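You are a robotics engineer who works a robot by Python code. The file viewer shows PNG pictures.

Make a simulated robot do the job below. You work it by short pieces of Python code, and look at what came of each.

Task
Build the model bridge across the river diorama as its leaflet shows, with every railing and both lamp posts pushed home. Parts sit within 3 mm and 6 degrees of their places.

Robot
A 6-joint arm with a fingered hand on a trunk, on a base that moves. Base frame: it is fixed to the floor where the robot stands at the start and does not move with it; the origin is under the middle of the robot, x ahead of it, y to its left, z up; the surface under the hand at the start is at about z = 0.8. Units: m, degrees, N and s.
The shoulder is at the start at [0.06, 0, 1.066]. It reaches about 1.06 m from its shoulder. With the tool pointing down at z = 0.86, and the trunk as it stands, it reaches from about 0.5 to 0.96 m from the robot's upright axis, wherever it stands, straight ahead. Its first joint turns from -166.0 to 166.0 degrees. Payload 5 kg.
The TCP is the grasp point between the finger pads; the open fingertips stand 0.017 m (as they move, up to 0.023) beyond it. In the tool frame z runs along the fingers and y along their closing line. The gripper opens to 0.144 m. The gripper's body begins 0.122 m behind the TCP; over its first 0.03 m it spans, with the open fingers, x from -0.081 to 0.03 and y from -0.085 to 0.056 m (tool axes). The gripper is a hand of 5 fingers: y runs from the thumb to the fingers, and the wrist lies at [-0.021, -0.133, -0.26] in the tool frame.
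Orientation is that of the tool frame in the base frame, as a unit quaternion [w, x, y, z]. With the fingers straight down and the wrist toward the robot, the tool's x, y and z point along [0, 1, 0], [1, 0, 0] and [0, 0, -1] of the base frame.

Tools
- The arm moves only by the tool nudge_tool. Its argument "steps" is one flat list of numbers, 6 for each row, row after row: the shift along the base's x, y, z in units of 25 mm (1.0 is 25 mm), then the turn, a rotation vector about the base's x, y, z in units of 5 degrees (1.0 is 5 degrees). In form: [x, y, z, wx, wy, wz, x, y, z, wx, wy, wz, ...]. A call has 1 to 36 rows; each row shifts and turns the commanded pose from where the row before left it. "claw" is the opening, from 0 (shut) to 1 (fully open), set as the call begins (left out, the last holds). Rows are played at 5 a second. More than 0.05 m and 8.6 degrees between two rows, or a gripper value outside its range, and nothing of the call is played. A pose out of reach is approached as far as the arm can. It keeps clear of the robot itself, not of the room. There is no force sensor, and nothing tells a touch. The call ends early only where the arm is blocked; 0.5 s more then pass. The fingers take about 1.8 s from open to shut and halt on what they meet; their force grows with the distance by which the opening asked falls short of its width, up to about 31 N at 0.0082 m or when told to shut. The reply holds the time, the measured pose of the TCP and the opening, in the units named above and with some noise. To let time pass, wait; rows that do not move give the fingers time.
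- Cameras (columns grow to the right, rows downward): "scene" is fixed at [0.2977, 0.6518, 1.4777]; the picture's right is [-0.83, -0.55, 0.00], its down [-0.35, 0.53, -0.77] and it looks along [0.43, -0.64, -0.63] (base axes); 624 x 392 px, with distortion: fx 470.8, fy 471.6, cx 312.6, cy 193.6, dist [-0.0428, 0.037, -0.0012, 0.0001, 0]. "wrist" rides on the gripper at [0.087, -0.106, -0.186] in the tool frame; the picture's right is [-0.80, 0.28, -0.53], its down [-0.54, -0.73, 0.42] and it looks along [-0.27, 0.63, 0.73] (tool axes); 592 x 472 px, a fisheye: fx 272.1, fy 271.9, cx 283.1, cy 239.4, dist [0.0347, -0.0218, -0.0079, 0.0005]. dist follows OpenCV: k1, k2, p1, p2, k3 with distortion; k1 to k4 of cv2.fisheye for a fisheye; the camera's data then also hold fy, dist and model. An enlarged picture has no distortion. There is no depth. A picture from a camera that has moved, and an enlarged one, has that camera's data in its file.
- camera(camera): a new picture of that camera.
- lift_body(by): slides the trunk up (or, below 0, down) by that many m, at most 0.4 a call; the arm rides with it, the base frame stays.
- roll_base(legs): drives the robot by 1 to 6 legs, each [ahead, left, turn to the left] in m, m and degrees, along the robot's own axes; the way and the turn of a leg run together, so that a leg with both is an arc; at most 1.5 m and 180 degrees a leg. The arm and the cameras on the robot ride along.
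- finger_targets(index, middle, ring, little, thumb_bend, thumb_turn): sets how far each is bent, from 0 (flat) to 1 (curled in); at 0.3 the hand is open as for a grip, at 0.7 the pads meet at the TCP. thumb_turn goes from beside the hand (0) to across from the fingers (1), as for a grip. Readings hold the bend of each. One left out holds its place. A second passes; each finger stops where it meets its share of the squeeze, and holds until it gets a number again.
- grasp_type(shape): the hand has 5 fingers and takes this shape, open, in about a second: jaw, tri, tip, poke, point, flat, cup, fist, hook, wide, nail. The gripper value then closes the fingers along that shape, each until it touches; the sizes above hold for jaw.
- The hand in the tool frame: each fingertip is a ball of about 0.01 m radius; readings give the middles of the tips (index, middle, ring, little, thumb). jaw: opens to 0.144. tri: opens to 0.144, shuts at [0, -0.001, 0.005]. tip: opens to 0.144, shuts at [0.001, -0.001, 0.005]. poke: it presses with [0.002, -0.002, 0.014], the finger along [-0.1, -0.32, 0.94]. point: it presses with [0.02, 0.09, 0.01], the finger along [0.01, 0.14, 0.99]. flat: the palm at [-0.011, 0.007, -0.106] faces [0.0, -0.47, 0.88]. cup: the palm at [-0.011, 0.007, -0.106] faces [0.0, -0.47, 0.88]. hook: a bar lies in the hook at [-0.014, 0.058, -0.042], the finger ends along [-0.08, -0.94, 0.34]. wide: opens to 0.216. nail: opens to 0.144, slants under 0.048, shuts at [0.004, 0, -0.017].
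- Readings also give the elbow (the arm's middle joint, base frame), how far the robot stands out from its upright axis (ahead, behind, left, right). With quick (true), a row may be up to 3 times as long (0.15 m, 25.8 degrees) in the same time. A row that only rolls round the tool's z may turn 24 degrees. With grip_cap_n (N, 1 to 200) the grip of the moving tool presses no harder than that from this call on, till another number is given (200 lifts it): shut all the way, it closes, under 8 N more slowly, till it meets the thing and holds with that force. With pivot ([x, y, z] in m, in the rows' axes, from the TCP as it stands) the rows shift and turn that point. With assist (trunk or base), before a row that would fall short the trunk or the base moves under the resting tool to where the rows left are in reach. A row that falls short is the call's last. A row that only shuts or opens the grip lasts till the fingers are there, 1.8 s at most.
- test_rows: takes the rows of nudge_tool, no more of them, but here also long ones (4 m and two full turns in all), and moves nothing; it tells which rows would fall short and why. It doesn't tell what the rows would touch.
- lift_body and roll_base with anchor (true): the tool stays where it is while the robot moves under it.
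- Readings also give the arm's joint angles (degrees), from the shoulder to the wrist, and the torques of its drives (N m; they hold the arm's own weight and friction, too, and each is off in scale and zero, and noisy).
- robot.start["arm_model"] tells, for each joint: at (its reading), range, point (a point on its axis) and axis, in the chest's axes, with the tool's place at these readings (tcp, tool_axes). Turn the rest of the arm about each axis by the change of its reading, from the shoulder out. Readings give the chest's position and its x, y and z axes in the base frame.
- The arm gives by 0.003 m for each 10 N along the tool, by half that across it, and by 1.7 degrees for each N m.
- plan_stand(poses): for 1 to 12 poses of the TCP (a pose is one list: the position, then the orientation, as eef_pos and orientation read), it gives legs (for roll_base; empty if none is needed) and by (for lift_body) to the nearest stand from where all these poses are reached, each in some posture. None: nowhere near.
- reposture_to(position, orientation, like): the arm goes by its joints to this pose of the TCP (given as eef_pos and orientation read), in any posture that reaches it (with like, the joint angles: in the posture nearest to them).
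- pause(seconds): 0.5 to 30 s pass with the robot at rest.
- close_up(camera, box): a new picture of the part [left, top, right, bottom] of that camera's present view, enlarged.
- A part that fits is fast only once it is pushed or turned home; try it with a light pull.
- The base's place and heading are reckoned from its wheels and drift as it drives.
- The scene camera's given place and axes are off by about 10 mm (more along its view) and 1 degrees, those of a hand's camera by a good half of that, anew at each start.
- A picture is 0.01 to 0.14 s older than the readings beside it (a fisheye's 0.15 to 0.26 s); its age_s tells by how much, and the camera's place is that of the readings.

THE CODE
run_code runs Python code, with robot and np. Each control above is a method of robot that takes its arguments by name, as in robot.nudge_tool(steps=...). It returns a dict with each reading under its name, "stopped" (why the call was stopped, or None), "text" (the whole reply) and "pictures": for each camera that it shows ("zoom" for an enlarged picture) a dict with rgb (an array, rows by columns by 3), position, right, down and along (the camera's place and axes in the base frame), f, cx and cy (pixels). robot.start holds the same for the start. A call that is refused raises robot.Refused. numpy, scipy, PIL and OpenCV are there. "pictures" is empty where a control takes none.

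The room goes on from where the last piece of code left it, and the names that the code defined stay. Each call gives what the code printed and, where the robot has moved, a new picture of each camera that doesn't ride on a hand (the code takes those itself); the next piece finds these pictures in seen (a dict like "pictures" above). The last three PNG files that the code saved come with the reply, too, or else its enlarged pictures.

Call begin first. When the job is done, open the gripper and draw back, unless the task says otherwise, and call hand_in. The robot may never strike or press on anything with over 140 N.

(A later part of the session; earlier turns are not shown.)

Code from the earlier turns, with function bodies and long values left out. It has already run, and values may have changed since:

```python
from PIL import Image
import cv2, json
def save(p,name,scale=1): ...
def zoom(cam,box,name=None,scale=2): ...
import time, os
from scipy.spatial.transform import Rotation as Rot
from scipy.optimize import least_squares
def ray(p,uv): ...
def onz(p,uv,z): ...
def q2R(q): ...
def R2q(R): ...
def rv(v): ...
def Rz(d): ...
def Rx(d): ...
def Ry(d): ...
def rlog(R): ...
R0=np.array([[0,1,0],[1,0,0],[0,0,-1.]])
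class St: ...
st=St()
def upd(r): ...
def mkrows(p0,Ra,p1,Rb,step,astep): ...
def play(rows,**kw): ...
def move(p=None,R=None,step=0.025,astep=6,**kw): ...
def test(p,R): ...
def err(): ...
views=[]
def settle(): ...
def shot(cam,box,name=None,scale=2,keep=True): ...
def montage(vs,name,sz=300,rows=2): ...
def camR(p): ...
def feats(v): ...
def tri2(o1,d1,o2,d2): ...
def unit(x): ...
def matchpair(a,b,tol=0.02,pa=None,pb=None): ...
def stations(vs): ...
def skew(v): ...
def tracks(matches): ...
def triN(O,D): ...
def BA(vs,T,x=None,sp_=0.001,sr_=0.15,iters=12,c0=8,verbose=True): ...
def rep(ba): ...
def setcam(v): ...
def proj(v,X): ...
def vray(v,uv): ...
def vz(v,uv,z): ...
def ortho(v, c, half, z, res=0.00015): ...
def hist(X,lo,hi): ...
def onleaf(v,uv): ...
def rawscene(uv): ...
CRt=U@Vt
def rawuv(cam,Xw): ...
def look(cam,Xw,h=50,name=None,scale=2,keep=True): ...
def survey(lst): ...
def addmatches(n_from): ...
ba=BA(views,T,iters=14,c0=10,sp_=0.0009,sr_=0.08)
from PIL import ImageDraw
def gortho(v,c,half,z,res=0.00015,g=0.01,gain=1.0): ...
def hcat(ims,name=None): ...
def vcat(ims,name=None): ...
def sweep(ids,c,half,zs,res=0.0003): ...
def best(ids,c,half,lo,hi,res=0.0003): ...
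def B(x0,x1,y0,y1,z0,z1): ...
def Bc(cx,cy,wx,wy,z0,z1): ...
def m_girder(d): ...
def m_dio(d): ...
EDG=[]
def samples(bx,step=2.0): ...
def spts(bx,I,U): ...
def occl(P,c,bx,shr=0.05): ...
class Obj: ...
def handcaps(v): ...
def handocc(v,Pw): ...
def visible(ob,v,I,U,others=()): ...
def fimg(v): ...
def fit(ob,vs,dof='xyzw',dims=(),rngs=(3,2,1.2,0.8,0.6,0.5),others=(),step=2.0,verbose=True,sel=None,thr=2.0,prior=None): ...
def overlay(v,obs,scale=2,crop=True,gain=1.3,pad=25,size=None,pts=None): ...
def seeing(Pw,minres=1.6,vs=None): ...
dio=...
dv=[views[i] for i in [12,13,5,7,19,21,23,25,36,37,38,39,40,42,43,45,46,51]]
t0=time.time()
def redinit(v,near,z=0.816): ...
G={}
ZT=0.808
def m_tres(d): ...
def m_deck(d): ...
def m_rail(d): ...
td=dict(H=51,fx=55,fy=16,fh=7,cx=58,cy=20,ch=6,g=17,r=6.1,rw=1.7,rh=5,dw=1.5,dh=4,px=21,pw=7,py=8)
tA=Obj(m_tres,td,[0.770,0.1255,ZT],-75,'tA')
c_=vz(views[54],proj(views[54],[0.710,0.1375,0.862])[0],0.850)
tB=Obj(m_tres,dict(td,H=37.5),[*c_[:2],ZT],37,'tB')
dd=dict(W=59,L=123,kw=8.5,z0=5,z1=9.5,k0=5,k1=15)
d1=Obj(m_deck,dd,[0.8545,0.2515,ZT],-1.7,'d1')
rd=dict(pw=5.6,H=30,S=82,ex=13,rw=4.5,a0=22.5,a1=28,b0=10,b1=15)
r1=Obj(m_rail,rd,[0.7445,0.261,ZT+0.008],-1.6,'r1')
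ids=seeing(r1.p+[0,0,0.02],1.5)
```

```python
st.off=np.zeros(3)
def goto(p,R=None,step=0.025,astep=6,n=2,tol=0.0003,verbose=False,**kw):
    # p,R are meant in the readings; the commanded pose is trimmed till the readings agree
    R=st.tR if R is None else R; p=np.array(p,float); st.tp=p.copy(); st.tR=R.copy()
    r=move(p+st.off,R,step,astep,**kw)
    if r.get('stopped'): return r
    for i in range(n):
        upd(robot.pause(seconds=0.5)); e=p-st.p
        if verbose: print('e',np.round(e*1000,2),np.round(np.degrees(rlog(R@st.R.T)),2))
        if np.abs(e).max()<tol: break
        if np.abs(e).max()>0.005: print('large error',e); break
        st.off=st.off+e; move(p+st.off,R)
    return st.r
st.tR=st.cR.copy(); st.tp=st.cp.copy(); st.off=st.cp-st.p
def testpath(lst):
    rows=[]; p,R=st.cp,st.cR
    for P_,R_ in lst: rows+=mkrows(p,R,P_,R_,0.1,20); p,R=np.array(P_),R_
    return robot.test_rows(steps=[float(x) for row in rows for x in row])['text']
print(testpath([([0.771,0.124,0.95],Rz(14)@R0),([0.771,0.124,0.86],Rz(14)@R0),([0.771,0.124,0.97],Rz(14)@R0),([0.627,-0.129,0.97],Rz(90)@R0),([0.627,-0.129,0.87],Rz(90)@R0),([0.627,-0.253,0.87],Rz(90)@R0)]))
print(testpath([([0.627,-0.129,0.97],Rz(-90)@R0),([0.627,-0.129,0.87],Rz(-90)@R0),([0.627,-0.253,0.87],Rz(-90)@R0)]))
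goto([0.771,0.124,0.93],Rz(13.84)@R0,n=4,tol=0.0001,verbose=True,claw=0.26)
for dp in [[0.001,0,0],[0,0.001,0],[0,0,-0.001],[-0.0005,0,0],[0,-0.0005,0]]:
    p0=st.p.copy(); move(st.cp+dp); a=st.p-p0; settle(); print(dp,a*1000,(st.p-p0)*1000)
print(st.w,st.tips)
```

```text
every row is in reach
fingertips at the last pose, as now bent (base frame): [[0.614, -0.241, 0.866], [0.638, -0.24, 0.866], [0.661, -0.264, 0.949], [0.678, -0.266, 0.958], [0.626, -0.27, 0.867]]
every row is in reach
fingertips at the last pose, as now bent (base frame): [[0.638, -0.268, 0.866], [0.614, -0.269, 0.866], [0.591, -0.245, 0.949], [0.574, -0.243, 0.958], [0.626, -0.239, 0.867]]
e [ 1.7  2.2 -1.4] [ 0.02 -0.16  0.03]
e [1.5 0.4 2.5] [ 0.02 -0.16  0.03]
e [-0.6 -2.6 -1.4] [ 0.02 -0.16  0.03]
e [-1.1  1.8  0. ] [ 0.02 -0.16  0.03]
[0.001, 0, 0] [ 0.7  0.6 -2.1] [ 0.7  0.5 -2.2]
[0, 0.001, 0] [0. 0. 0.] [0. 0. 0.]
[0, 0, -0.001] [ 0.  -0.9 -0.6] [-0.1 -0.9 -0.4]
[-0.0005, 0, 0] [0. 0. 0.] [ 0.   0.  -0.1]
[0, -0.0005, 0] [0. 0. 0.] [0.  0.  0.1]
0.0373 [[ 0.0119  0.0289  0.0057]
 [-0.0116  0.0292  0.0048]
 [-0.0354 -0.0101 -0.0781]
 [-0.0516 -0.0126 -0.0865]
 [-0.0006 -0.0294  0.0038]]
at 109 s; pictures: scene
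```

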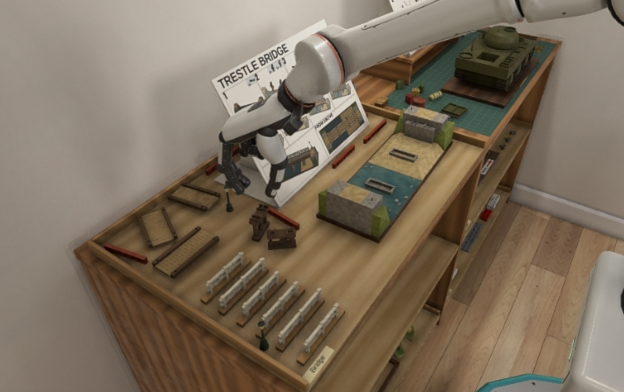

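```python
rows=[]
seen_=set()
for v,s in zip(views,ba['sid']):
    if v['cam']!='wrist' or s in seen_: continue
    seen_.add(s); d=ba['x'][6+6*s:12+6*s]
    true=v['eef']+d[:3]
    rows.append(np.r_[(true-v['cp'])*1000,d[:3]*1000,np.degrees(rlog(rv(d[3:])@camR(v)@CRt.T@v['cR'].T))])
    print(v['cp'],np.round(rows[-1],2))
rows=np.array(rows); print(rows.mean(0),rows.std(0))
```

```text
[0.56 0.2  1.1 ] [ 1.6  -1.28  1.21  0.1   0.52 -0.79 -0.07  0.03  0.01]
[0.62 0.05 1.  ] [-2.34 -3.82 -0.15 -0.94 -1.42 -0.75 -0.09  0.01  0.  ]
[ 0.6  -0.1   1.02] [ 1.78 -2.83  0.78  0.18 -0.23 -0.32 -0.09  0.21  0.17]
[ 0.6  -0.3   1.02] [ 3.19 -2.22  1.25  1.59  0.28  0.35 -0.29  0.08  0.11]
[ 0.58 -0.4   1.1 ] [-0.28  0.2   2.45 -0.68  0.7   0.55 -0.17  0.04 -0.02]
[ 0.62 -0.35  1.05] [-1.56 -3.    3.63 -0.36 -0.6   0.93  0.03  0.16  0.06]
[ 0.62 -0.2   1.05] [ 0.67  0.44 -0.47  0.37  0.44 -0.17 -0.16  0.13 -0.11]
[ 0.66 -0.15  1.  ] [-0.57 -2.55 -1.57  0.03 -0.35 -0.47 -0.09 -0.04 -0.15]
[ 0.66 -0.12  1.02] [ 0.53 -2.64  0.29 -0.17 -0.14  0.39  0.03  0.26  0.12]
[0.64 0.05 1.04] [-1.55 -2.59  1.31 -0.35  0.01  0.01  0.02  0.01  0.1 ]
[0.7  0.15 1.02] [-0.78 -0.99  1.11 -0.18  0.11  0.91  0.08 -0.07  0.07]
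[ 0.62 -0.05  1.08] [-1.74 -1.04  1.15 -0.84 -0.04 -0.25 -0.01  0.02  0.05]
[0.75 0.1  1.12] [-1.99 -3.21  0.71  0.91  0.69  0.31  0.07  0.02  0.02]
[ 0.6 -0.2  1.1] [-2.16 -1.05  0.84 -1.66  0.15  0.44  0.06  0.34  0.01]
[ 0.7  -0.12  0.96] [-0.12 -2.31  0.44  0.18 -0.21  0.44 -0.08  0.12 -0.07]
[ 0.7  -0.24  0.95] [-1.09 -1.46 -0.88 -0.09  1.14 -1.08 -0.09  0.19 -0.04]
[ 0.7  -0.34  0.96] [-1.6  -1.78  1.4   0.2  -0.18  0.3  -0.09 -0.05  0.24]
[ 0.64 -0.36  0.96] [-0.78 -3.32  1.1   1.12  0.48  0.3   0.17  0.07  0.25]
[ 0.7  -0.42  0.99] [-1.39 -2.8   0.03 -0.29 -0.1   0.43  0.08  0.22  0.02]
[ 0.72 -0.25  0.99] [-1.99 -1.21 -1.01  0.31  0.19 -1.41 -0.2   0.2  -0.14]
[0.72 0.   0.99] [-2.   -0.53 -0.15 -0.6  -0.03  0.05  0.08  0.11  0.19]
[0.79 0.12 0.97] [-2.14 -3.39 -0.31  0.26 -0.79  0.19 -0.21  0.16  0.13]
[0.88 0.17 0.97] [ 1.48 -2.83 -0.43  0.98 -0.73 -0.63  0.01 -0.01  0.16]
[0.66 0.2  0.97] [ 0.03 -0.28  0.75 -0.07  0.12  0.25 -0.19  0.05  0.26]
[-0.6163 -1.9378  0.5626  0.0004 -0.0003  0.0001 -0.0508  0.0935  0.0599] [1.4646 1.1696 1.1093 0.694  0.5378 0.5899 0.114  0.1034 0.1143]
at 109 s; pictures: none, as the robot has not moved
```

```python
def buildmap():
    global MP,MD,MV
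    P=[];D=[];V=[]
    bad=np.zeros(len(ba['T']),int); np.add.at(bad,ba['op'],ba['e']>1.0)
    for n,t in enumerate(ba['T']):
        if bad[n]>len(t)//4: continue
        dirs=unit(np.array([ba['X'][n]-views[a]['o'] for a,i in t]))
        if (dirs@dirs.T).min()>np.cos(np.radians(10)): continue
        for a,i in t: P.append(ba['X'][n]); D.append(views[a]['des'][i]); V.append(n)
    MP=np.array(P);MD=np.array(D);MV=np.array(V); print(len(set(V)),'map points')
buildmap()
def applyd(v,d):
    Q=rv(d[3:]); c=v['eef']; o,R=v['o0'],v['R0']; v['o']=c+d[:3]+Q@(o-c); v['R']=Q@R
    v['P']=c+d[:3]; v['RT']=Q@camR(v)@CRt.T
def localize(vs,verbose=False,gate=0.004):
    obs=[]
    for v in vs:
        setcam(v); v['o0'],v['R0']=v['o'],v['R']
        if 'kp' not in v: feats(v)
        uv=proj(v,MP); dz=(MP-v['o'])@v['R'][:,2]; H,W=v['rgb'].shape[:2]
        k=np.nonzero((dz>0.1)&(uv[:,0]>0)&(uv[:,0]<W)&(uv[:,1]>0)&(uv[:,1]<H))[0]
        if len(k)==0: continue
        S=MD[k]@v['des'].T; dist=np.linalg.norm(uv[k][:,None].astype(np.float32)-v['kp'][None].astype(np.float32),axis=2)
        S[dist>(gate*v['f']/dz[k])[:,None]]=0
        j=S.argmax(1); s=S.max(1); ok=s>0.9
        pairs={}
        for a,b,c in zip(k[ok],j[ok],s[ok]):
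            if c>pairs.get(MV[a],(0,0,0))[2]: pairs[MV[a]]=(a,b,c)
        if pairs:
            a=np.array([p[0] for p in pairs.values()]); b=np.array([p[1] for p in pairs.values()]); obs.append((v,MP[a],v['kp'][b]))
    W=np.r_[[1/0.0008]*3,[1/np.radians(0.07)]*3]; d=np.zeros(6)
    def res(d):
        for v in vs: applyd(v,d)
        return np.concatenate([(proj(v,X)-uv)*700/v['f'] for v,X,uv in obs]) if obs else np.zeros((0,2))
    for c in (3,2,1,0.6,0.4,0.4):
        r=res(d); e=np.linalg.norm(r,axis=1); w=1/(1+(e/c)**2)/0.4
        J=np.stack([((res(d+1e-6*np.eye(6)[k])-r)*w[:,None]).ravel()/1e-6 for k in range(6)],1)
        Hs=J.T@J+np.diag(W**2); d=d-np.linalg.solve(Hs,J.T@(r*w[:,None]).ravel()+W**2*d)
    e=np.linalg.norm(res(d),axis=1); sd=np.sqrt(np.diag(np.linalg.inv(Hs)))
    if verbose: print('loc',np.round(d[:3]*1000,2),np.round(np.degrees(d[3:]),2),'inl',(e<0.7).sum(),len(e),'sd',np.round(sd[:3]*1000,2))
    return d
def where(verbose=False):
    v=shot('wrist',[130,110,330,310],keep=False); localize([v],verbose); return v['P']
goto([0.68,-0.1,0.96],Rz(-10)@R0,n=0); settle()
p0=where(True); c0=st.cp.copy(); r0=st.p.copy()
for dp in [[0.5,0,0]]*6+[[-0.5,0,0]]*6+[[0,0.5,0]]*6+[[0,0,-0.5]]*6:
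    move(st.cp+np.array(dp)/1000); upd(robot.pause(seconds=0.5)); p=where()
    print('cmd',np.round((st.cp-c0)*1000,1),'vis',np.round((p-p0)*1000,2),'read',np.round((st.p-r0)*1000,1),st.q)
```

```text
2579 map points
loc [-0.01  1.28  0.79] [-0.05 -0.03  0.04] inl 284 342 sd [0.05 0.05 0.1 ]
cmd [0.5 0.  0. ] vis [-0.01 -0.02 -0.03] read [0. 0. 0.] [ 11.4  14.2   0.  106.9  -4.2  25.5  -9.7]
cmd [1. 0. 0.] vis [ 0.   -0.01 -0.03] read [0. 0. 0.] [ 11.4  14.2   0.  106.9  -4.2  25.5  -9.7]
cmd [1.5 0.  0. ] vis [2.18 0.58 1.69] read [0.9 1.3 2.7] [ 11.2  14.1   0.  106.7  -4.4  25.6  -9.5]
cmd [2. 0. 0.] vis [2.16 0.68 1.61] read [0.9 1.3 2.6] [ 11.2  14.1   0.  106.8  -4.4  25.6  -9.5]
cmd [2.5 0.  0. ] vis [ 1.25  0.36 -0.06] read [1.1 0.3 0.7] [ 11.3  14.3   0.  106.7  -4.3  25.5  -9.5]
cmd [3. 0. 0.] vis [ 2.05 -1.05  2.25] read [ 1.5 -0.1  2.4] [ 11.2  14.4   0.  106.6  -4.4  25.6  -9.4]
cmd [2.5 0.  0. ] vis [ 2.04 -1.06  2.17] read [ 1.4 -0.1  2.4] [ 11.2  14.4   0.  106.6  -4.4  25.6  -9.4]
cmd [2. 0. 0.] vis [ 0.06 -0.14 -0.29] read [0.8 1.7 0.9] [ 11.3  14.2   0.  106.8  -4.3  25.5  -9.5]
cmd [1.5 0.  0. ] vis [-0.25  0.27 -0.34] read [0.5 2.1 0.9] [ 11.2  14.1   0.  106.9  -4.4  25.5  -9.4]
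cmd [1. 0. 0.] vis [-2.21  1.7  -0.2 ] read [-1.8  2.3  1. ] [ 11.3  14.    0.  107.1  -4.3  25.4  -9.5]
cmd [0.5 0.  0. ] vis [-2.13  1.83 -0.14] read [-1.8  2.4  1. ] [ 11.3  14.    0.  107.1  -4.3  25.4  -9.5]
cmd [0. 0. 0.] vis [-2.35 -1.91  0.2 ] read [-2.6  0.5  1. ] [ 11.3  13.8   0.  107.3  -4.2  25.4  -9.6]
cmd [0.  0.5 0. ] vis [-2.31 -1.87  0.03] read [-2.6  0.5  0.9] [ 11.3  13.8   0.  107.3  -4.2  25.4  -9.6]
cmd [0. 1. 0.] vis [-1.05  0.73 -0.01] read [-0.9  1.4  1.6] [ 11.2  13.9   0.  107.3  -4.4  25.4  -9.3]
cmd [0.  1.5 0. ] vis [-1.53  1.15  0.16] read [-1.3  1.8  1.7] [ 11.1  13.8   0.  107.3  -4.5  25.4  -9.2]
cmd [0. 2. 0.] vis [-2.85  1.45  1.22] read [-2.3  2.4  2.2] [ 11.1  13.7   0.  107.4  -4.5  25.4  -9.1]
cmd [0.  2.5 0. ] vis [-0.8   2.98  0.84] read [-1.   3.9  1.1] [ 11.   13.8   0.  107.4  -4.7  25.4  -8.8]
cmd [0. 3. 0.] vis [-3.44  1.18 -0.21] read [-3.   2.7  1.7] [ 10.9  13.8   0.  107.5  -4.7  25.2  -8.7]
cmd [ 0.   3.  -0.5] vis [-3.28  0.84 -0.24] read [-2.7  2.3  1.7] [ 11.   13.8   0.  107.4  -4.7  25.2  -8.8]
cmd [ 0.  3. -1.] vis [-3.17  0.89 -0.3 ] read [-2.7  2.3  1.7] [ 11.   13.8   0.  107.4  -4.7  25.2  -8.8]
cmd [ 0.   3.  -1.5] vis [-2.84  2.79 -2.11] read [-2.3  3.2 -0.8] [ 11.   13.9   0.  107.5  -4.6  25.1  -8.8]
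cmd [ 0.  3. -2.] vis [-2.78  2.49 -2.19] read [-2.3  3.2 -0.8] [ 11.   13.9   0.  107.5  -4.6  25.1  -8.8]
cmd [ 0.   3.  -2.5] vis [-3.34  2.92 -3.73] read [-2.8  3.8 -2.4] [ 11.   13.9   0.  107.6  -4.6  24.9  -8.7]
cmd [ 0.  3. -3.] vis [-3.25  2.89 -3.84] read [-2.7  3.8 -2.4] [ 11.   13.9   0.  107.6  -4.6  24.9  -8.7]
at 135 s; pictures: scene, 283_zoom.png, 286_zoom.png, 289_zoom.png
```

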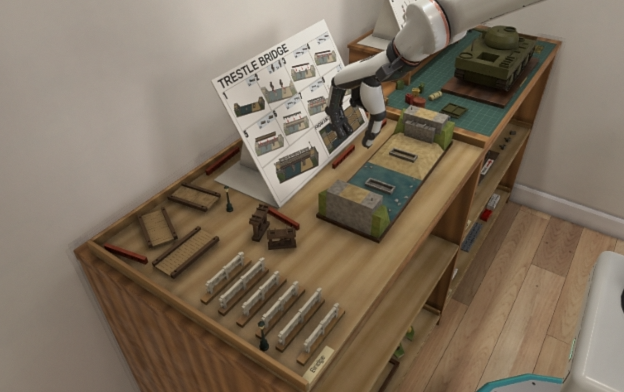

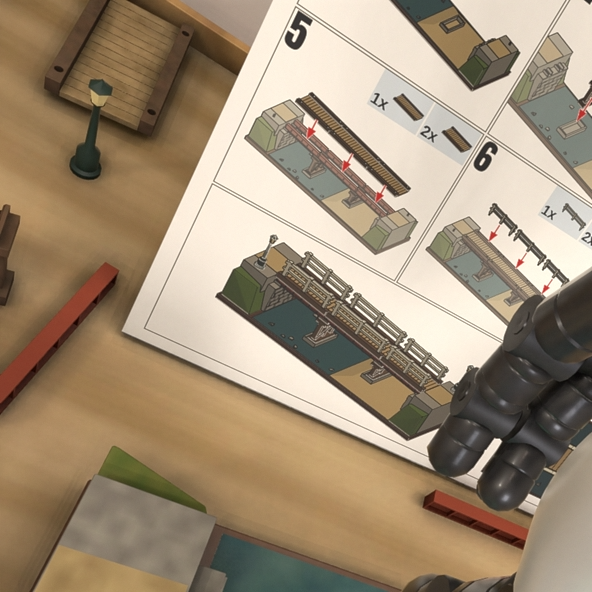

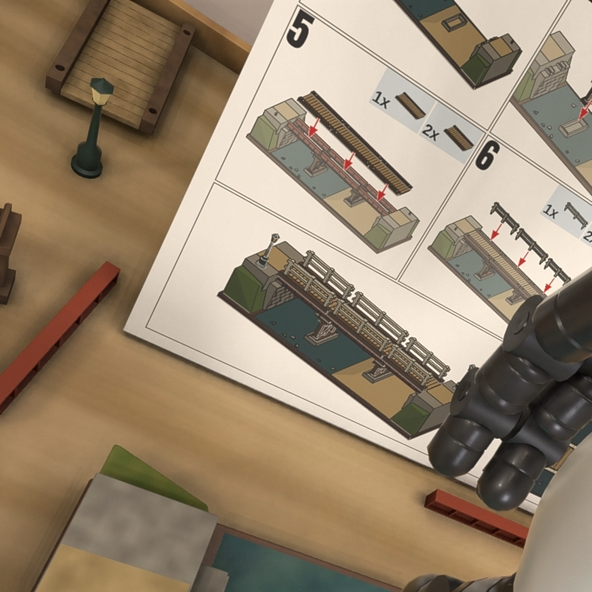

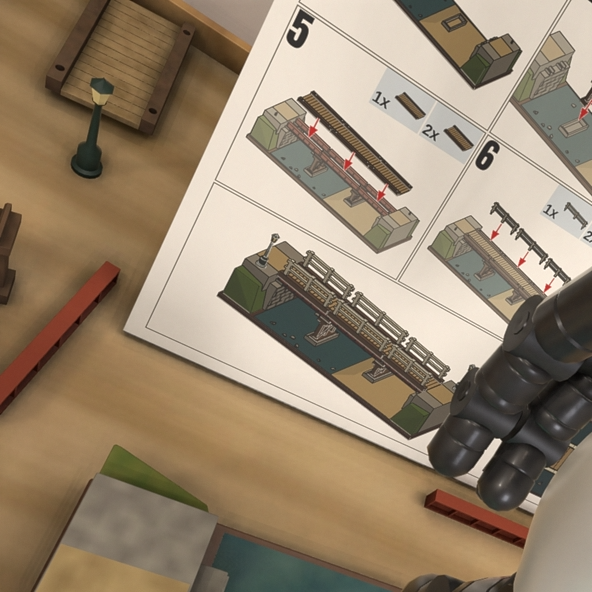

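```python
def rep1(tag):
    global pl
    upd(robot.pause(seconds=0.5)); p=where(); print(tag,'dvis',np.round((p-pl)*1000,2),'vis-cmd',np.round((p-st.cp)*1000,2),'read-vis',np.round((st.p-p)*1000,1),st.r['chest position']); pl=p
pl=where()
for i in range(4): move(); rep1('zero')
for i in range(8): move(st.cp+[0.0002,0,0]); rep1('0.2x')
def lift(by):
    r=upd(robot.lift_body(by=by)); st.cp=st.cp+[0,0,by]; st.tp=st.tp+[0,0,by]; return r
for by in [-0.002,-0.002,-0.005,-0.005,0.004,0.01]:
    try: lift(by); rep1('lift %.0f'%(by*1000))
    except Exception as e: print(e)
for i in range(2): move(); rep1('zero')
Image.new('RGB',(8,8)).save('a.png')
```

```text
zero dvis [ 0.02 -0.05  0.02] vis-cmd [-2.06 -0.77  0.17] read-vis [ 0.6 -0.3  0.6] [0.0008, 0.0001, 1.0662]
zero dvis [-0.04  0.03 -0.01] vis-cmd [-2.09 -0.74  0.16] read-vis [ 0.6 -0.4  0.6] [0.0008, 0.0001, 1.0662]
zero dvis [-0.03 -0.01  0.01] vis-cmd [-2.13 -0.75  0.17] read-vis [ 0.6 -0.3  0.6] [0.0008, 0.0001, 1.0662]
zero dvis [ 0.06  0.02 -0.03] vis-cmd [-2.07 -0.73  0.14] read-vis [ 0.6 -0.4  0.7] [0.0008, 0.0001, 1.0662]
0.2x dvis [1.19 0.82 0.96] vis-cmd [-1.07  0.09  1.09] read-vis [ 0.1 -0.8  0.7] [0.0009, 0.0001, 1.0662]
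0.2x dvis [ 0.14 -0.19  0.24] vis-cmd [-1.13 -0.1   1.33] read-vis [ 0.1 -1.1  0.6] [0.0009, 0.0001, 1.0662]
0.2x dvis [ 0.03 -0.24 -0.13] vis-cmd [-1.3  -0.33  1.2 ] read-vis [ 0.1 -0.8  0.7] [0.0009, 0.0001, 1.0662]
0.2x dvis [ 0.02 -0.05  0.03] vis-cmd [-1.48 -0.38  1.23] read-vis [ 0.1 -0.7  0.7] [0.0009, 0.0001, 1.0662]
0.2x dvis [-0.    0.02 -0.  ] vis-cmd [-1.68 -0.36  1.22] read-vis [ 0.1 -0.7  0.7] [0.0009, 0.0001, 1.0662]
0.2x dvis [ 0.03  0.   -0.03] vis-cmd [-1.85 -0.36  1.19] read-vis [ 0.  -0.7  0.7] [0.0009, 0.0001, 1.0662]
0.2x dvis [ 0.99  0.06 -1.05] vis-cmd [-1.05 -0.3   0.14] read-vis [-0.  -1.   0.6] [0.0009, 0.0001, 1.0662]
0.2x dvis [-0.14  0.04  0.04] vis-cmd [-1.39 -0.25  0.19] read-vis [-0.  -1.   0.5] [0.0009, 0.0001, 1.0662]
lift -2 dvis [-2.34 -0.93 -2.14] vis-cmd [-3.73 -1.18  0.05] read-vis [ 0.9 -0.2  0.4] [0.0009, 0.0001, 1.0662]
lift -2 dvis [ 2.31 -2.28 -0.76] vis-cmd [-1.42 -3.46  1.29] read-vis [ 0.1  0.8 -0.4] [0.001, -0.0007, 1.0624]
lift -5 dvis [ 1.55  1.9  -6.52] vis-cmd [ 0.13 -1.56 -0.23] read-vis [-0.3  0.9  0.7] [0.0013, -0.0002, 1.0588]
lift -5 dvis [-0.56 -0.69 -4.43] vis-cmd [-0.43 -2.25  0.34] read-vis [-0.1  0.9  0.3] [0.0012, 0.0002, 1.0527]
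lift 4 dvis [-1.29  1.11  5.27] vis-cmd [-1.71 -1.14  1.61] read-vis [ 0.5 -0.6 -0.9] [0.0012, 0.0002, 1.0527]
lift 10 dvis [0.14 1.16 9.54] vis-cmd [-1.58  0.01  1.15] read-vis [ 0.8 -1.6  0.3] [0.0009, 0.0004, 1.0648]
zero dvis [0.1  0.05 0.16] vis-cmd [-1.47  0.07  1.31] read-vis [ 0.7 -1.7  0.1] [0.0009, 0.0004, 1.0648]
zero dvis [-0.03 -0.01  0.  ] vis-cmd [-1.5   0.05  1.31] read-vis [ 0.7 -1.7  0.1] [0.0009, 0.0004, 1.0648]
at 153 s; pictures: scene, a.png
```

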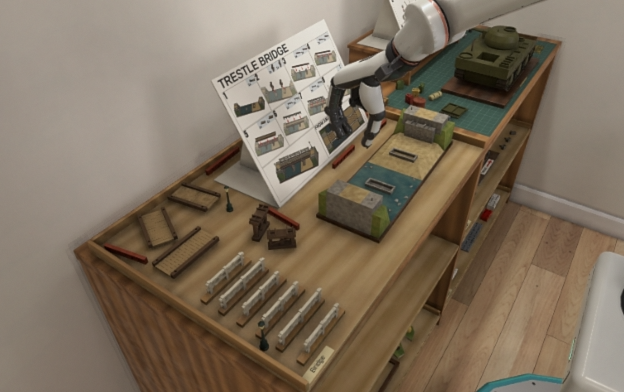

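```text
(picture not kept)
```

```python
c0=st.cp.copy()
for i in range(6):
    move(c0+[0,0,0.01]); move(c0,step=0.005); rep1('fast')
for i in range(6):
    move(c0+[0,0,0.01]); move(c0,step=0.0005); rep1('slow')
for i in range(4):
    move(c0+[0,0,0.01]); play(mkrows(st.cp,st.cR,c0,st.cR,0.002,5)+[[0]*6]*8); st.cp=c0.copy(); rep1('zeros after')
print(st.r['text'])
Image.new('RGB',(8,8)).save('a.png')
```

```text
fast dvis [-1.57 -1.03 -0.66] vis-cmd [-3.07 -0.98  0.65] read-vis [ 0.8 -1.7  0.2] [0.0009, 0.0004, 1.0648]
fast dvis [2.27 1.07 1.57] vis-cmd [-0.8   0.09  2.22] read-vis [-0.3 -0.8 -0.5] [0.0009, 0.0004, 1.0648]
fast dvis [-0.37 -0.93 -0.59] vis-cmd [-1.17 -0.85  1.63] read-vis [-0.2 -0.9 -0.5] [0.0008, 0.0004, 1.0648]
fast dvis [ 0.14  0.63 -0.66] vis-cmd [-1.03 -0.21  0.97] read-vis [-0.3 -0.9 -0.5] [0.0009, 0.0004, 1.0648]
fast dvis [ 0.37 -0.03 -0.49] vis-cmd [-0.65 -0.24  0.49] read-vis [-0.3 -0.9 -0.4] [0.0009, 0.0004, 1.0648]
fast dvis [ 0.1  -2.84  0.32] vis-cmd [-0.55 -3.08  0.8 ] read-vis [-0.2  1.6 -0.1] [0.0008, 0.0004, 1.0648]
slow dvis [-2.15  2.66  1.04] vis-cmd [-2.7  -0.42  1.84] read-vis [ 0.7 -0.9 -0. ] [0.0008, 0.0004, 1.0648]
slow dvis [ 1.12 -0.39 -1.71] vis-cmd [-1.58 -0.81  0.13] read-vis [ 0.7 -1.   0.7] [0.0008, 0.0004, 1.0648]
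slow dvis [ 0.06 -0.44  0.05] vis-cmd [-1.53 -1.25  0.18] read-vis [ 0.6 -1.1  0.6] [0.0009, 0.0004, 1.0648]
slow dvis [-1.94 -1.1   0.26] vis-cmd [-3.46 -2.35  0.44] read-vis [ 0.2  0.5 -0.6] [0.0008, 0.0004, 1.0648]
slow dvis [ 3.14  0.55 -0.09] vis-cmd [-0.33 -1.8   0.35] read-vis [-0.3  0.1  0.4] [0.0009, 0.0004, 1.0648]
slow dvis [-0.24 -0.24  0.25] vis-cmd [-0.56 -2.04  0.6 ] read-vis [-0.3  0.1  0.4] [0.0009, 0.0004, 1.0648]
zeros after dvis [-0.38  0.24  0.09] vis-cmd [-0.95 -1.81  0.69] read-vis [-0.3  0.1  0.3] [0.0009, 0.0004, 1.0648]
zeros after dvis [-0.1  -0.08 -0.05] vis-cmd [-1.04 -1.89  0.64] read-vis [-0.3  0.1  0.4] [0.0009, 0.0004, 1.0648]
zeros after dvis [-1.52  1.73  0.08] vis-cmd [-2.56 -0.16  0.73] read-vis [1.1 0.1 0.5] [0.0009, 0.0004, 1.0648]
zeros after dvis [ 0.01 -1.16  0.41] vis-cmd [-2.55 -1.32  1.13] read-vis [1.2 0.  0.5] [0.0008, 0.0004, 1.0648]
t: 212.6
eef_pos: [0.6816, -0.0961, 0.9578]
orientation: [-0.001, 0.766, 0.643, -0.001]
grip_width: 0.0373
shape: tri
bend: [0.6, 0.6, 0.95, 0.96, 0.6, 1.0]
fingertips: [[0.0119, 0.0289, 0.0057], [-0.0116, 0.0292, 0.0048], [-0.0354, -0.0101, -0.0781], [-0.0516, -0.0126, -0.0865], [-0.0006, -0.0294, 0.0038]]
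joint angles: [10.9, 14.0, 0.0, 107.3, -4.8, 25.2, -8.6]
joint torques: [-1.17, -23.77, 1.28, -10.11, -0.03, -1.5, -0.15]
elbow: [0.1819, -0.0221, 1.3979]
trunk travel left (down, up): [-0.475, 0.115]
robot x, y, heading: [0.0037, 0.0003, -0.2]
stands out: [0.762, 0.319, 0.319, 0.319]
chest position: [0.0008, 0.0004, 1.0648]
chest axes: [[1.0, 0.0, -0.0011], [0.0, 1.0, -0.0001], [0.0011, 0.0001, 1.0]]
at 213 s; pictures: scene, a.png
```

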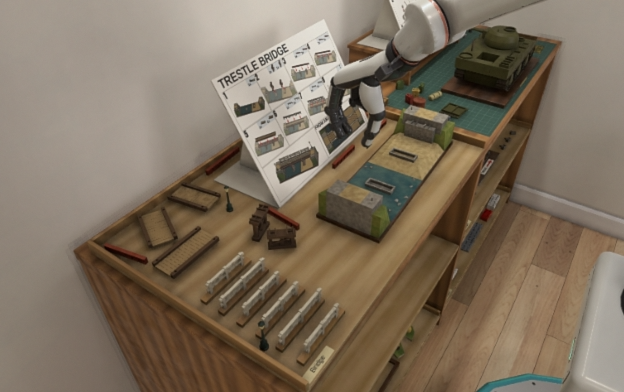

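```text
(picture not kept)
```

```python
def edge_obs(ob,v,rng,others=(),step=2.0,thr=2.0):
    bx=ob.bx(); key=(bx.tobytes(),step)
    if getattr(ob,'_k',None)!=key:
        I,U,AX=samples(bx,step); sel=SEL.get(ob.fn.__name__)
        if sel: k=sel(spts(bx,I,U),I,AX,ob); I,U,AX=I[k],U[k],AX[k]
        ob._k=key; ob._s=(I,U,AX)
    I,U,AX=ob._s
    ok=visible(ob,v,I,U,others)
    if ok.sum()<2: return None
    i,u,ax=I[ok],U[ok],AX[ok]; P=spts(bx,i,u); Pw=ob.w(P); uv=proj(v,Pw); tg=proj(v,ob.w(P+np.eye(3)[ax]))-uv
    sc=v['f']/((Pw.mean(0)-v['o'])@v['R'][:,2])/1000
    good=np.linalg.norm(tg,axis=1)>0.25*sc; tg=unit(tg); n=np.c_[-tg[:,1],tg[:,0]]
    R_=max(rng*sc,1.5); s=np.arange(-np.ceil(R_)-1,np.ceil(R_)+1.01,0.5); prof=0
    for a in (-0.5*sc,0,0.5*sc):
        Q=(uv[:,None]+n[:,None]*s[None,:,None]+tg[:,None]*a).astype(np.float32)
        prof=prof+cv2.remap(fimg(v),Q[...,0],Q[...,1],cv2.INTER_LINEAR,borderMode=cv2.BORDER_REPLICATE)/3
    g=np.linalg.norm(prof[:,2:]-prof[:,:-2],axis=2); s=s[1:-1]
    pk=np.zeros_like(g); pk[:,1:-1]=(g[:,1:-1]>=g[:,:-2])&(g[:,1:-1]>g[:,2:])
    sco=np.minimum(g,25)**0.7*pk*np.exp(-0.5*(s/(0.6*R_))**2); j=np.clip(sco.argmax(1),1,len(s)-2); r_=np.arange(len(j))
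    a,b,c_=g[r_,j-1],g[r_,j],g[r_,j+1]; off=s[j]+0.5*np.clip(0.5*(a-c_)/(a-2*b+c_-1e-9),-1,1)
    good&=(b>thr)&(sco.max(1)>0)
    if good.sum()==0: return None
    return dict(ob=ob,v=v,P=P[good],t=(uv+n*off[:,None])[good],n=n[good],sc=sc,w=np.minimum(b[good]/10,1)**0.5,N=int(ok.sum()))
SEL={'m_dio':lambda P,I,A,ob:~((I%10==0)&(I<20)&(P[:,2]<72))&~((I%10==1)&(P[:,2]<50))&~((I==20)&(abs(P[:,1])>160)&(P[:,2]>5))}
def jfit(vs,static=(),mov=(),occ=(),rngs=(2.5,1.6,1.1,0.7,0.5),sig=(3,3),hand=True,held=False,verbose=True,sh=0.8):
    # hand deviation (if wrist views) + 6 dof of each moving object; held: the object rides with the hand deviation
    wv=[v for v in vs if v['cam']=='wrist']
    for v in wv:
        if 'o0' not in v: setcam(v); v['o0'],v['R0']=v['o'],v['R']
    x=np.zeros(6+6*len(mov))
    if wv and 'd' in wv[0]: x[:6]=wv[0]['d']*np.r_[[1000]*3,[180/np.pi]*3]
    base=[(o.p.copy(),o.R.copy(),(o.bx()[:,:3].min(0)+o.bx()[:,3:].max(0))/2000) for o in mov]
    sg=np.r_[[sig[0]]*3,[sig[1]]*3] if len(sig)==2 else np.array(sig,float)
    W=np.r_[[1/sh if hand else 1e3]*3,[1/0.06 if hand else 1e3]*3,np.tile(1/sg,len(mov))]; xp=np.zeros_like(x)
    if not hand: xp[:6]=x[:6]
    def setx(x):
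        d=np.r_[x[:3]/1000,np.radians(x[3:6])]
        for v in wv: applyd(v,d); v['d']=d
        for k,(o,(p,R,c)) in enumerate(zip(mov,base)):
            y=x[6+6*k:12+6*k]; o.R=rv(np.radians(y[3:]))@R; o.p=p+R@c-o.R@c+y[:3]/1000+(d[:3] if held else 0)
    allo=list(static)+list(mov)+list(occ)
    for rng in rngs:
        setx(x); obs=[]
        for o in list(static)+list(mov):
            for v in (vs if o in mov else wv):
                if o not in mov and not hand: continue
                e=edge_obs(o,v,rng,[q for q in allo if q is not o],3.0 if o.fn is m_dio else 2.0)
                if e: obs.append(e)
        if not obs: print('no edges'); return None
        def res(x):
            setx(x); return [((proj(e['v'],e['ob'].w(e['P']))-e['t'])*e['n']).sum(1)/e['sc'] for e in obs]
        w0=np.concatenate([e['w']*np.sqrt(min(e['sc'],4)/3) for e in obs]); r=np.concatenate(res(x))
        J=np.stack([(np.concatenate(res(x+1e-3*np.eye(len(x))[k]))-r)/1e-3 for k in range(len(x))],1); dx=np.zeros(len(x))
        for it in range(8):
            rr=r+J@dx; w=w0/np.sqrt(1+(rr/max(0.12,rng/4))**2)/0.5
            Hs=(J*w[:,None]**2).T@J+np.diag(W**2); dx=-np.linalg.solve(Hs,J.T@(r*w*w)+W**2*(x-xp))
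        x=x+dx
    rr=res(x); sd=np.sqrt(np.diag(np.linalg.inv(Hs))); q={}
    for r,e in zip(rr,obs):
        k=e['ob'].name+':'+e['v']['cam'][0]; a=q.setdefault(k,[0,0]); a[0]+=int((abs(r)<0.3).sum()); a[1]+=e['N']
    if verbose: print('hand',np.round(x[:3],2),'sd',np.round(sd[:3],2),q); [print('  ',o,'sd',np.round(sd[6+6*k:12+6*k],2)) for k,o in enumerate(mov)]
    return dict(x=x,sd=sd,q=q)
for g in G.values(): g.d.update(w=8,h=13.3,L=121 if g.name in('g2','g5') else 100.1); g.p[2]=ZT
st.off=np.array([0.001,0.0016,-0.0006])
def go(p,R=None,step=0.025,astep=6,**kw):
    R=st.tR if R is None else R; st.tp=np.array(p,float); st.tR=R.copy(); return move(st.tp+st.off,R,step,astep,**kw)
def tipsw(v=None):
    if v is None: return st.p+st.tips@st.R.T
    return v['P']+v['tips']@v['RT'].T
yawA=tA.ypr()[0]+90; PA=tA.p+[0,0,0.0482+0.005]
go([0.74,0.05,0.97],Rz(yawA)@R0); go(PA+[0,0,0.06]); go(PA+[0,0,0.025],step=0.01); settle()
v=look('wrist',tA.p+[0,0,0.03],70,keep=False); jfit([v],[tA,tB,G['g3']]); print(v['P']-st.tp)
overlay(v,[tA,tB,G['g3']],crop=False,pts=tipsw(v)).save('a.png')
s=look('scene',tA.p+[0,0,0.05],52,keep=False); overlay(s,[tA,tB],crop=False,pts=tipsw(v)).save('b.png')
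```

```text
hand [ 0.25  0.66 -0.41] sd [0.08 0.06 0.16] {'tA:w': [265, 312], 'tB:w': [335, 374], 'g3:w': [70, 70]}
[-0.0006  0.0004  0.0005]
at 218 s; pictures: scene, a.png, b.png
```

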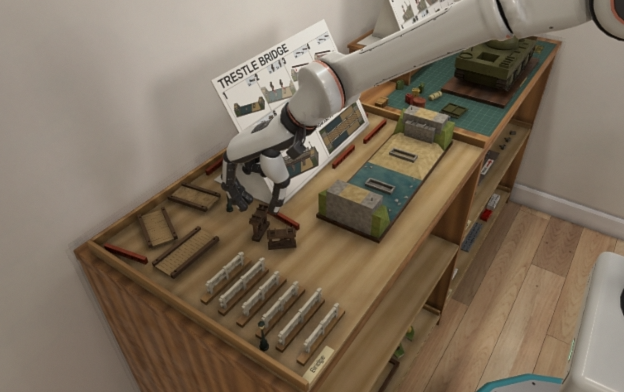

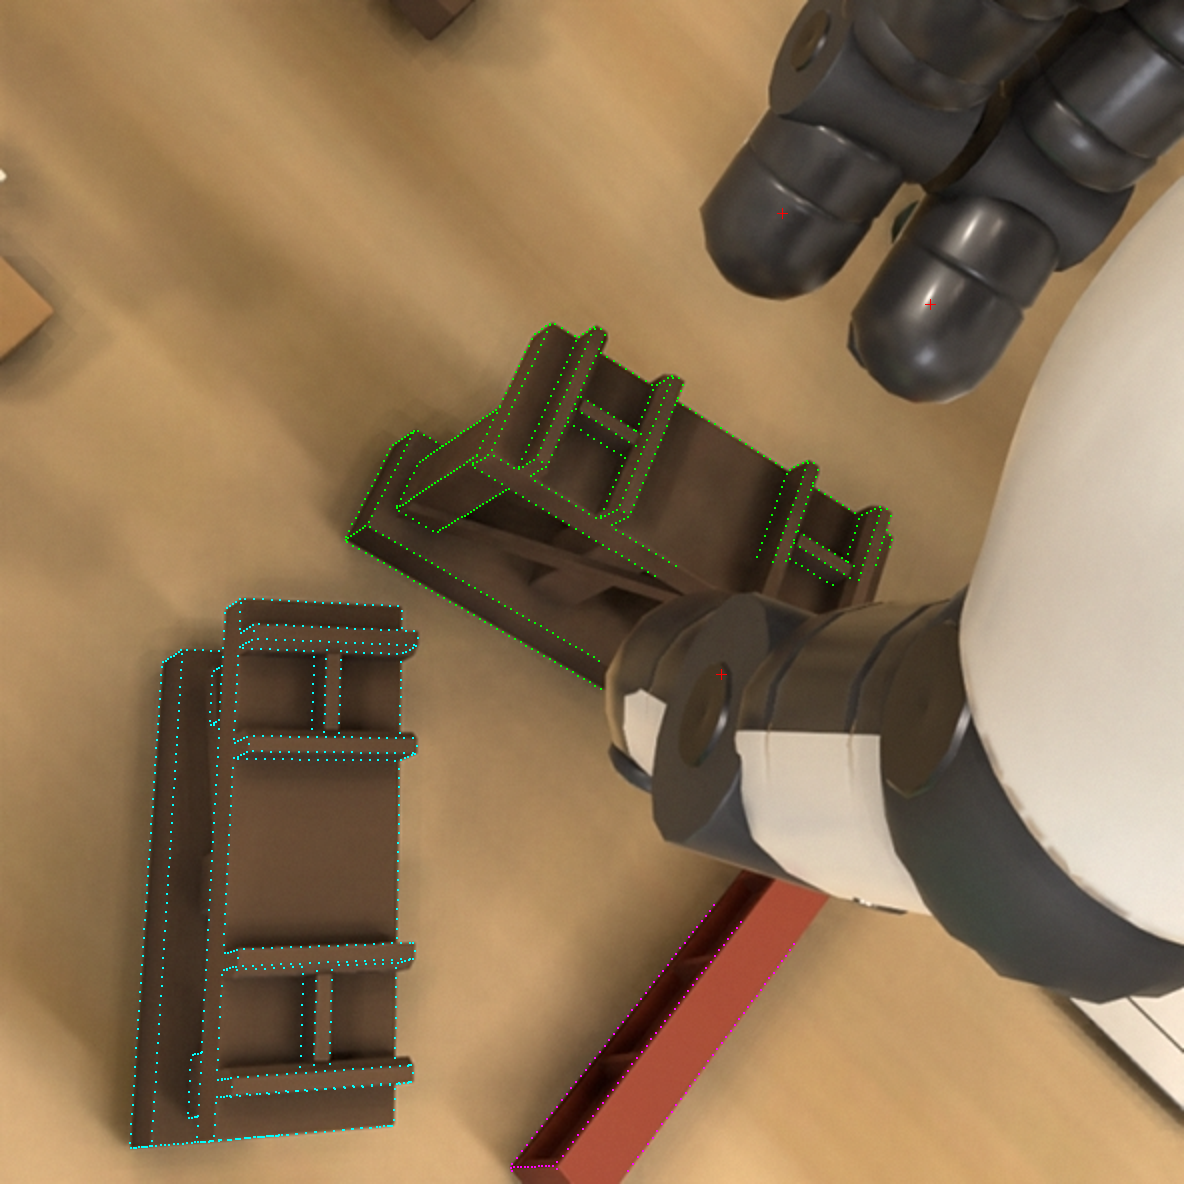

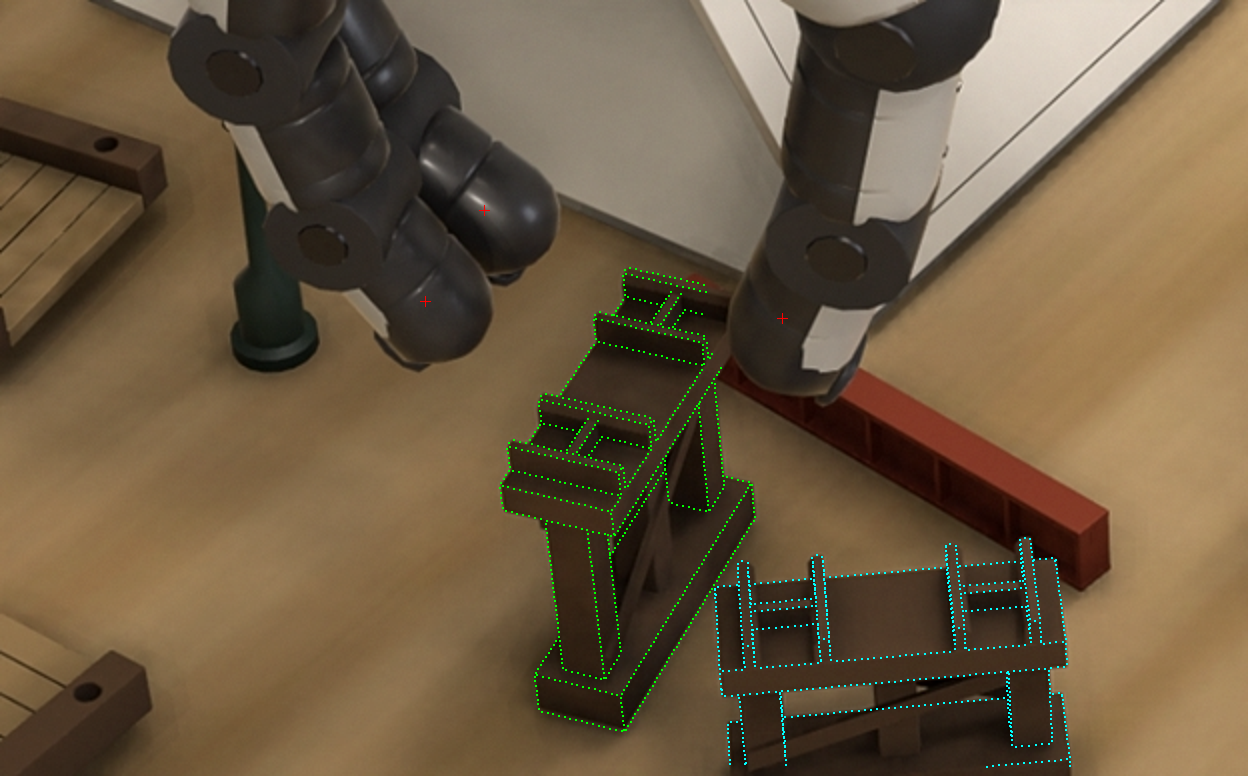

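```python
def redraw(p=None,up=0.003):
    p=st.tp if p is None else np.array(p,float); st.tp=p.copy(); c=p+st.off
    play(mkrows(st.cp,st.cR,c+[0,0,up],st.tR,0.02,6)+mkrows(c+[0,0,up],st.tR,c,st.tR,0.02,6)); st.cp=c; st.cR=st.tR.copy(); upd(robot.pause(seconds=0.5))
def land(p,objs,at,tol=(1,1,0.8),n=10,h=70,occ=(),step=0.008):
    go(p,step=step); upd(robot.pause(seconds=0.5)); E=[]
    for i in range(n):
        v=look('wrist',at,h,keep=False); f=jfit([v],objs,occ=occ,verbose=False); e=(v['P']-p)*1000; E.append(e+0)
        print('landed',np.round(e,2),f['q'])
        if (abs(e)<tol).all(): break
        if i<n-1:
            if np.abs(e).max()<5: st.off=st.off-e/1000*0.3
            redraw()
    return v
def grip(cap,rows=8):
    r=play([[0]*6]*rows,claw=0,grip_cap_n=cap); upd(robot.pause(seconds=0.7)); print('width',st.w,'tips',st.tips[[0,1,4]].tolist())
v=land(PA,[tA,tB,G['g3']],tA.p+[0,0,0.03])
grip(6)
v=look('wrist',tA.p+[0,0,0.03],60,keep=False); s=look('scene',tA.p+[0,0,0.04],52,keep=False)
jfit([v,s],[tB,G['g3']],[tA])
hcat([overlay(v,[tA],size=700,pad=80),overlay(s,[tA],size=700,pad=80)],'a.png');
```

```text
landed [ 1.19 -0.23  0.61] {'tA:w': [262, 312], 'tB:w': [292, 331], 'g3:w': [37, 37]}
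landed [ 1.37 -0.3   0.34] {'tA:w': [260, 310], 'tB:w': [284, 327], 'g3:w': [37, 37]}
landed [-1.35  0.37 -1.3 ] {'tA:w': [257, 321], 'tB:w': [284, 323], 'g3:w': [27, 27]}
landed [-0.28  0.97  1.44] {'tA:w': [261, 312], 'tB:w': [287, 331], 'g3:w': [34, 34]}
landed [-0.14  1.04  1.13] {'tA:w': [265, 312], 'tB:w': [290, 329], 'g3:w': [34, 34]}
landed [-1.55 -2.1  -1.2 ] {'tA:w': [291, 347], 'tB:w': [283, 320], 'g3:w': [26, 26]}
landed [ 0.66 -0.85  0.76] {'tA:w': [284, 330], 'tB:w': [279, 321], 'g3:w': [31, 31]}
width 0.0167 tips [[0.0119, 0.0192, 0.005], [-0.0116, 0.018, 0.005], [0.0016, -0.0192, 0.0038]]
hand [ 0.83 -0.33 -0.63] sd [0.12 0.09 0.25] {'tB:w': [201, 240], 'g3:w': [22, 22], 'tA:w': [233, 271], 'tA:s': [271, 345]}
   tA p=[769.61 123.51 808.2 ] yaw,ry,rx=[-79.76  -0.04  -1.19] sd [0.13 0.11 0.18 0.13 0.13 0.18]
at 230 s; pictures: scene, a.png
```

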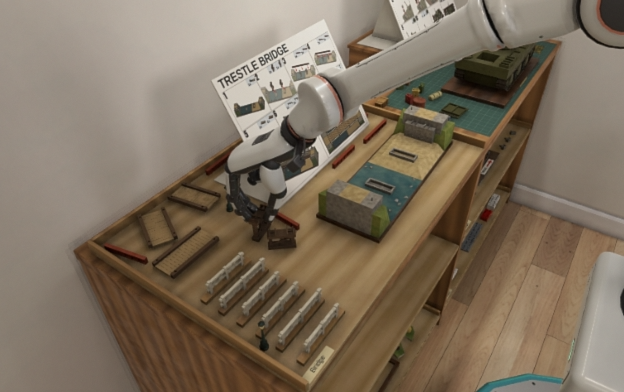

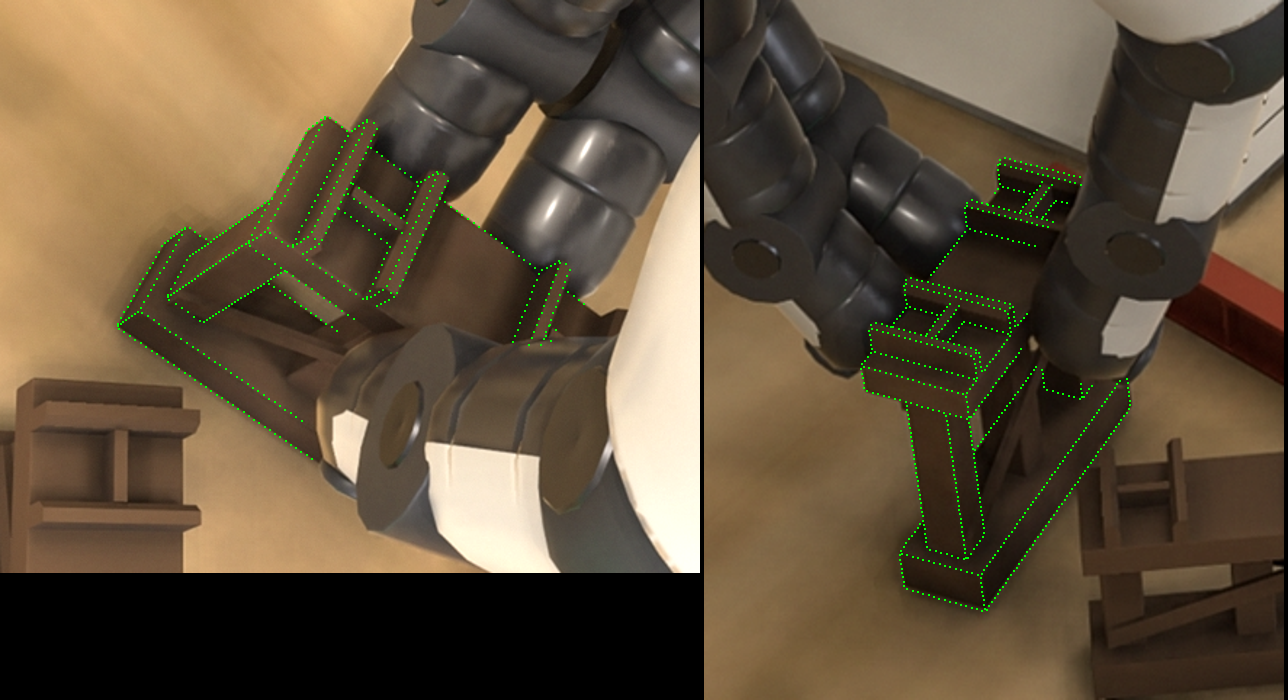

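```python
def inhand(ob,v): ob.hp=v['RT'].T@(ob.p-v['P']); ob.hR=v['RT'].T@ob.R
def predict(ob): ob.p=st.p+st.R@ob.hp; ob.R=st.R@ob.hR
def toolfor(ob,p,R):
    RT=R@ob.hR.T; return np.array(p)-RT@ob.hp,RT
def measure(ob,static,occ=(),hw=70,hs=52,rngs=(2.5,1.6,1.1,0.7,0.5),verbose=True,scene=True,sig=(2,2),dz=0.0,upd_=True):
    predict(ob); b=ob.bx(); c=ob.w((b[:,:3].min(0)+b[:,3:].max(0))/2)+[0,0,dz]
    v=look('wrist',c,hw,keep=False); vs=[v]
    if scene: vs.append(look('scene',c,hs,keep=False))
    f=jfit(vs,static,[ob],occ,rngs,held=True,verbose=verbose,sig=sig)
    if upd_: inhand(ob,v)
    st.vs=vs; st.f=f; return vs
def show(obs,name='a.png',size=800,pad=70,gain=1.3,vs=None):
    vs=vs or st.vs; return hcat([overlay(v,obs,size=size,pad=pad,gain=gain) for v in vs],name)
inhand(tA,v)
go(st.tp+[0,0,0.03],step=0.006); go(st.tp+[0,0,0.08]); settle()
measure(tA,[]); print(tA.hp*1000,st.w)
TA=dio.w([0,62,10.3]); RD=dio.R.copy()
P_,R_=toolfor(tA,TA+[0,0,0.03],RD@Rz(0)); print(P_,np.degrees(rlog(R_@R0.T)))
print(testpath([([0.66,-0.129,0.97],R_),(P_,R_)]))
go([0.66,-0.129,0.97],R_); go(P_,R_,step=0.012); settle()
measure(tA,[dio]); print(tA.hp*1000,st.w,TA*1000); show([tA,dio]);
```

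```text
hand [-0.93 -1.12 -0.25] sd [0.42 0.53 0.53] {'tA:w': [135, 262], 'tA:s': [278, 350]}
   tA p=[769.27 125.27 919.6 ] yaw,ry,rx=[-80.4    0.28   0.57] sd [0.42 0.19 0.68 0.15 0.15 0.18]
[ 1.2201 -0.2842 53.6505] 0.0177
[ 0.6278 -0.1278  0.902 ] [-0.9071  0.1261 94.7064]
every row is in reach
fingertips at the last pose, as now bent (base frame): [[0.612, -0.112, 0.897], [0.637, -0.112, 0.898], [0.662, -0.131, 0.996], [0.679, -0.132, 1.003], [0.628, -0.149, 0.899]]
hand [-0.31 -0.49 -0.18] sd [0.11 0.16 0.29] {'dio:w': [115, 137], 'tA:w': [234, 270], 'tA:s': [192, 245]}
   tA p=[ 626.93 -128.77  848.92] yaw,ry,rx=[-0.05  0.02  0.12] sd [0.09 0.17 0.29 0.16 0.11 0.22]
[ 0.3709  0.4742 53.8017] 0.0177 [ 627.1047 -128.8098  818.3   ]
at 239 s; pictures: scene, a.png
```

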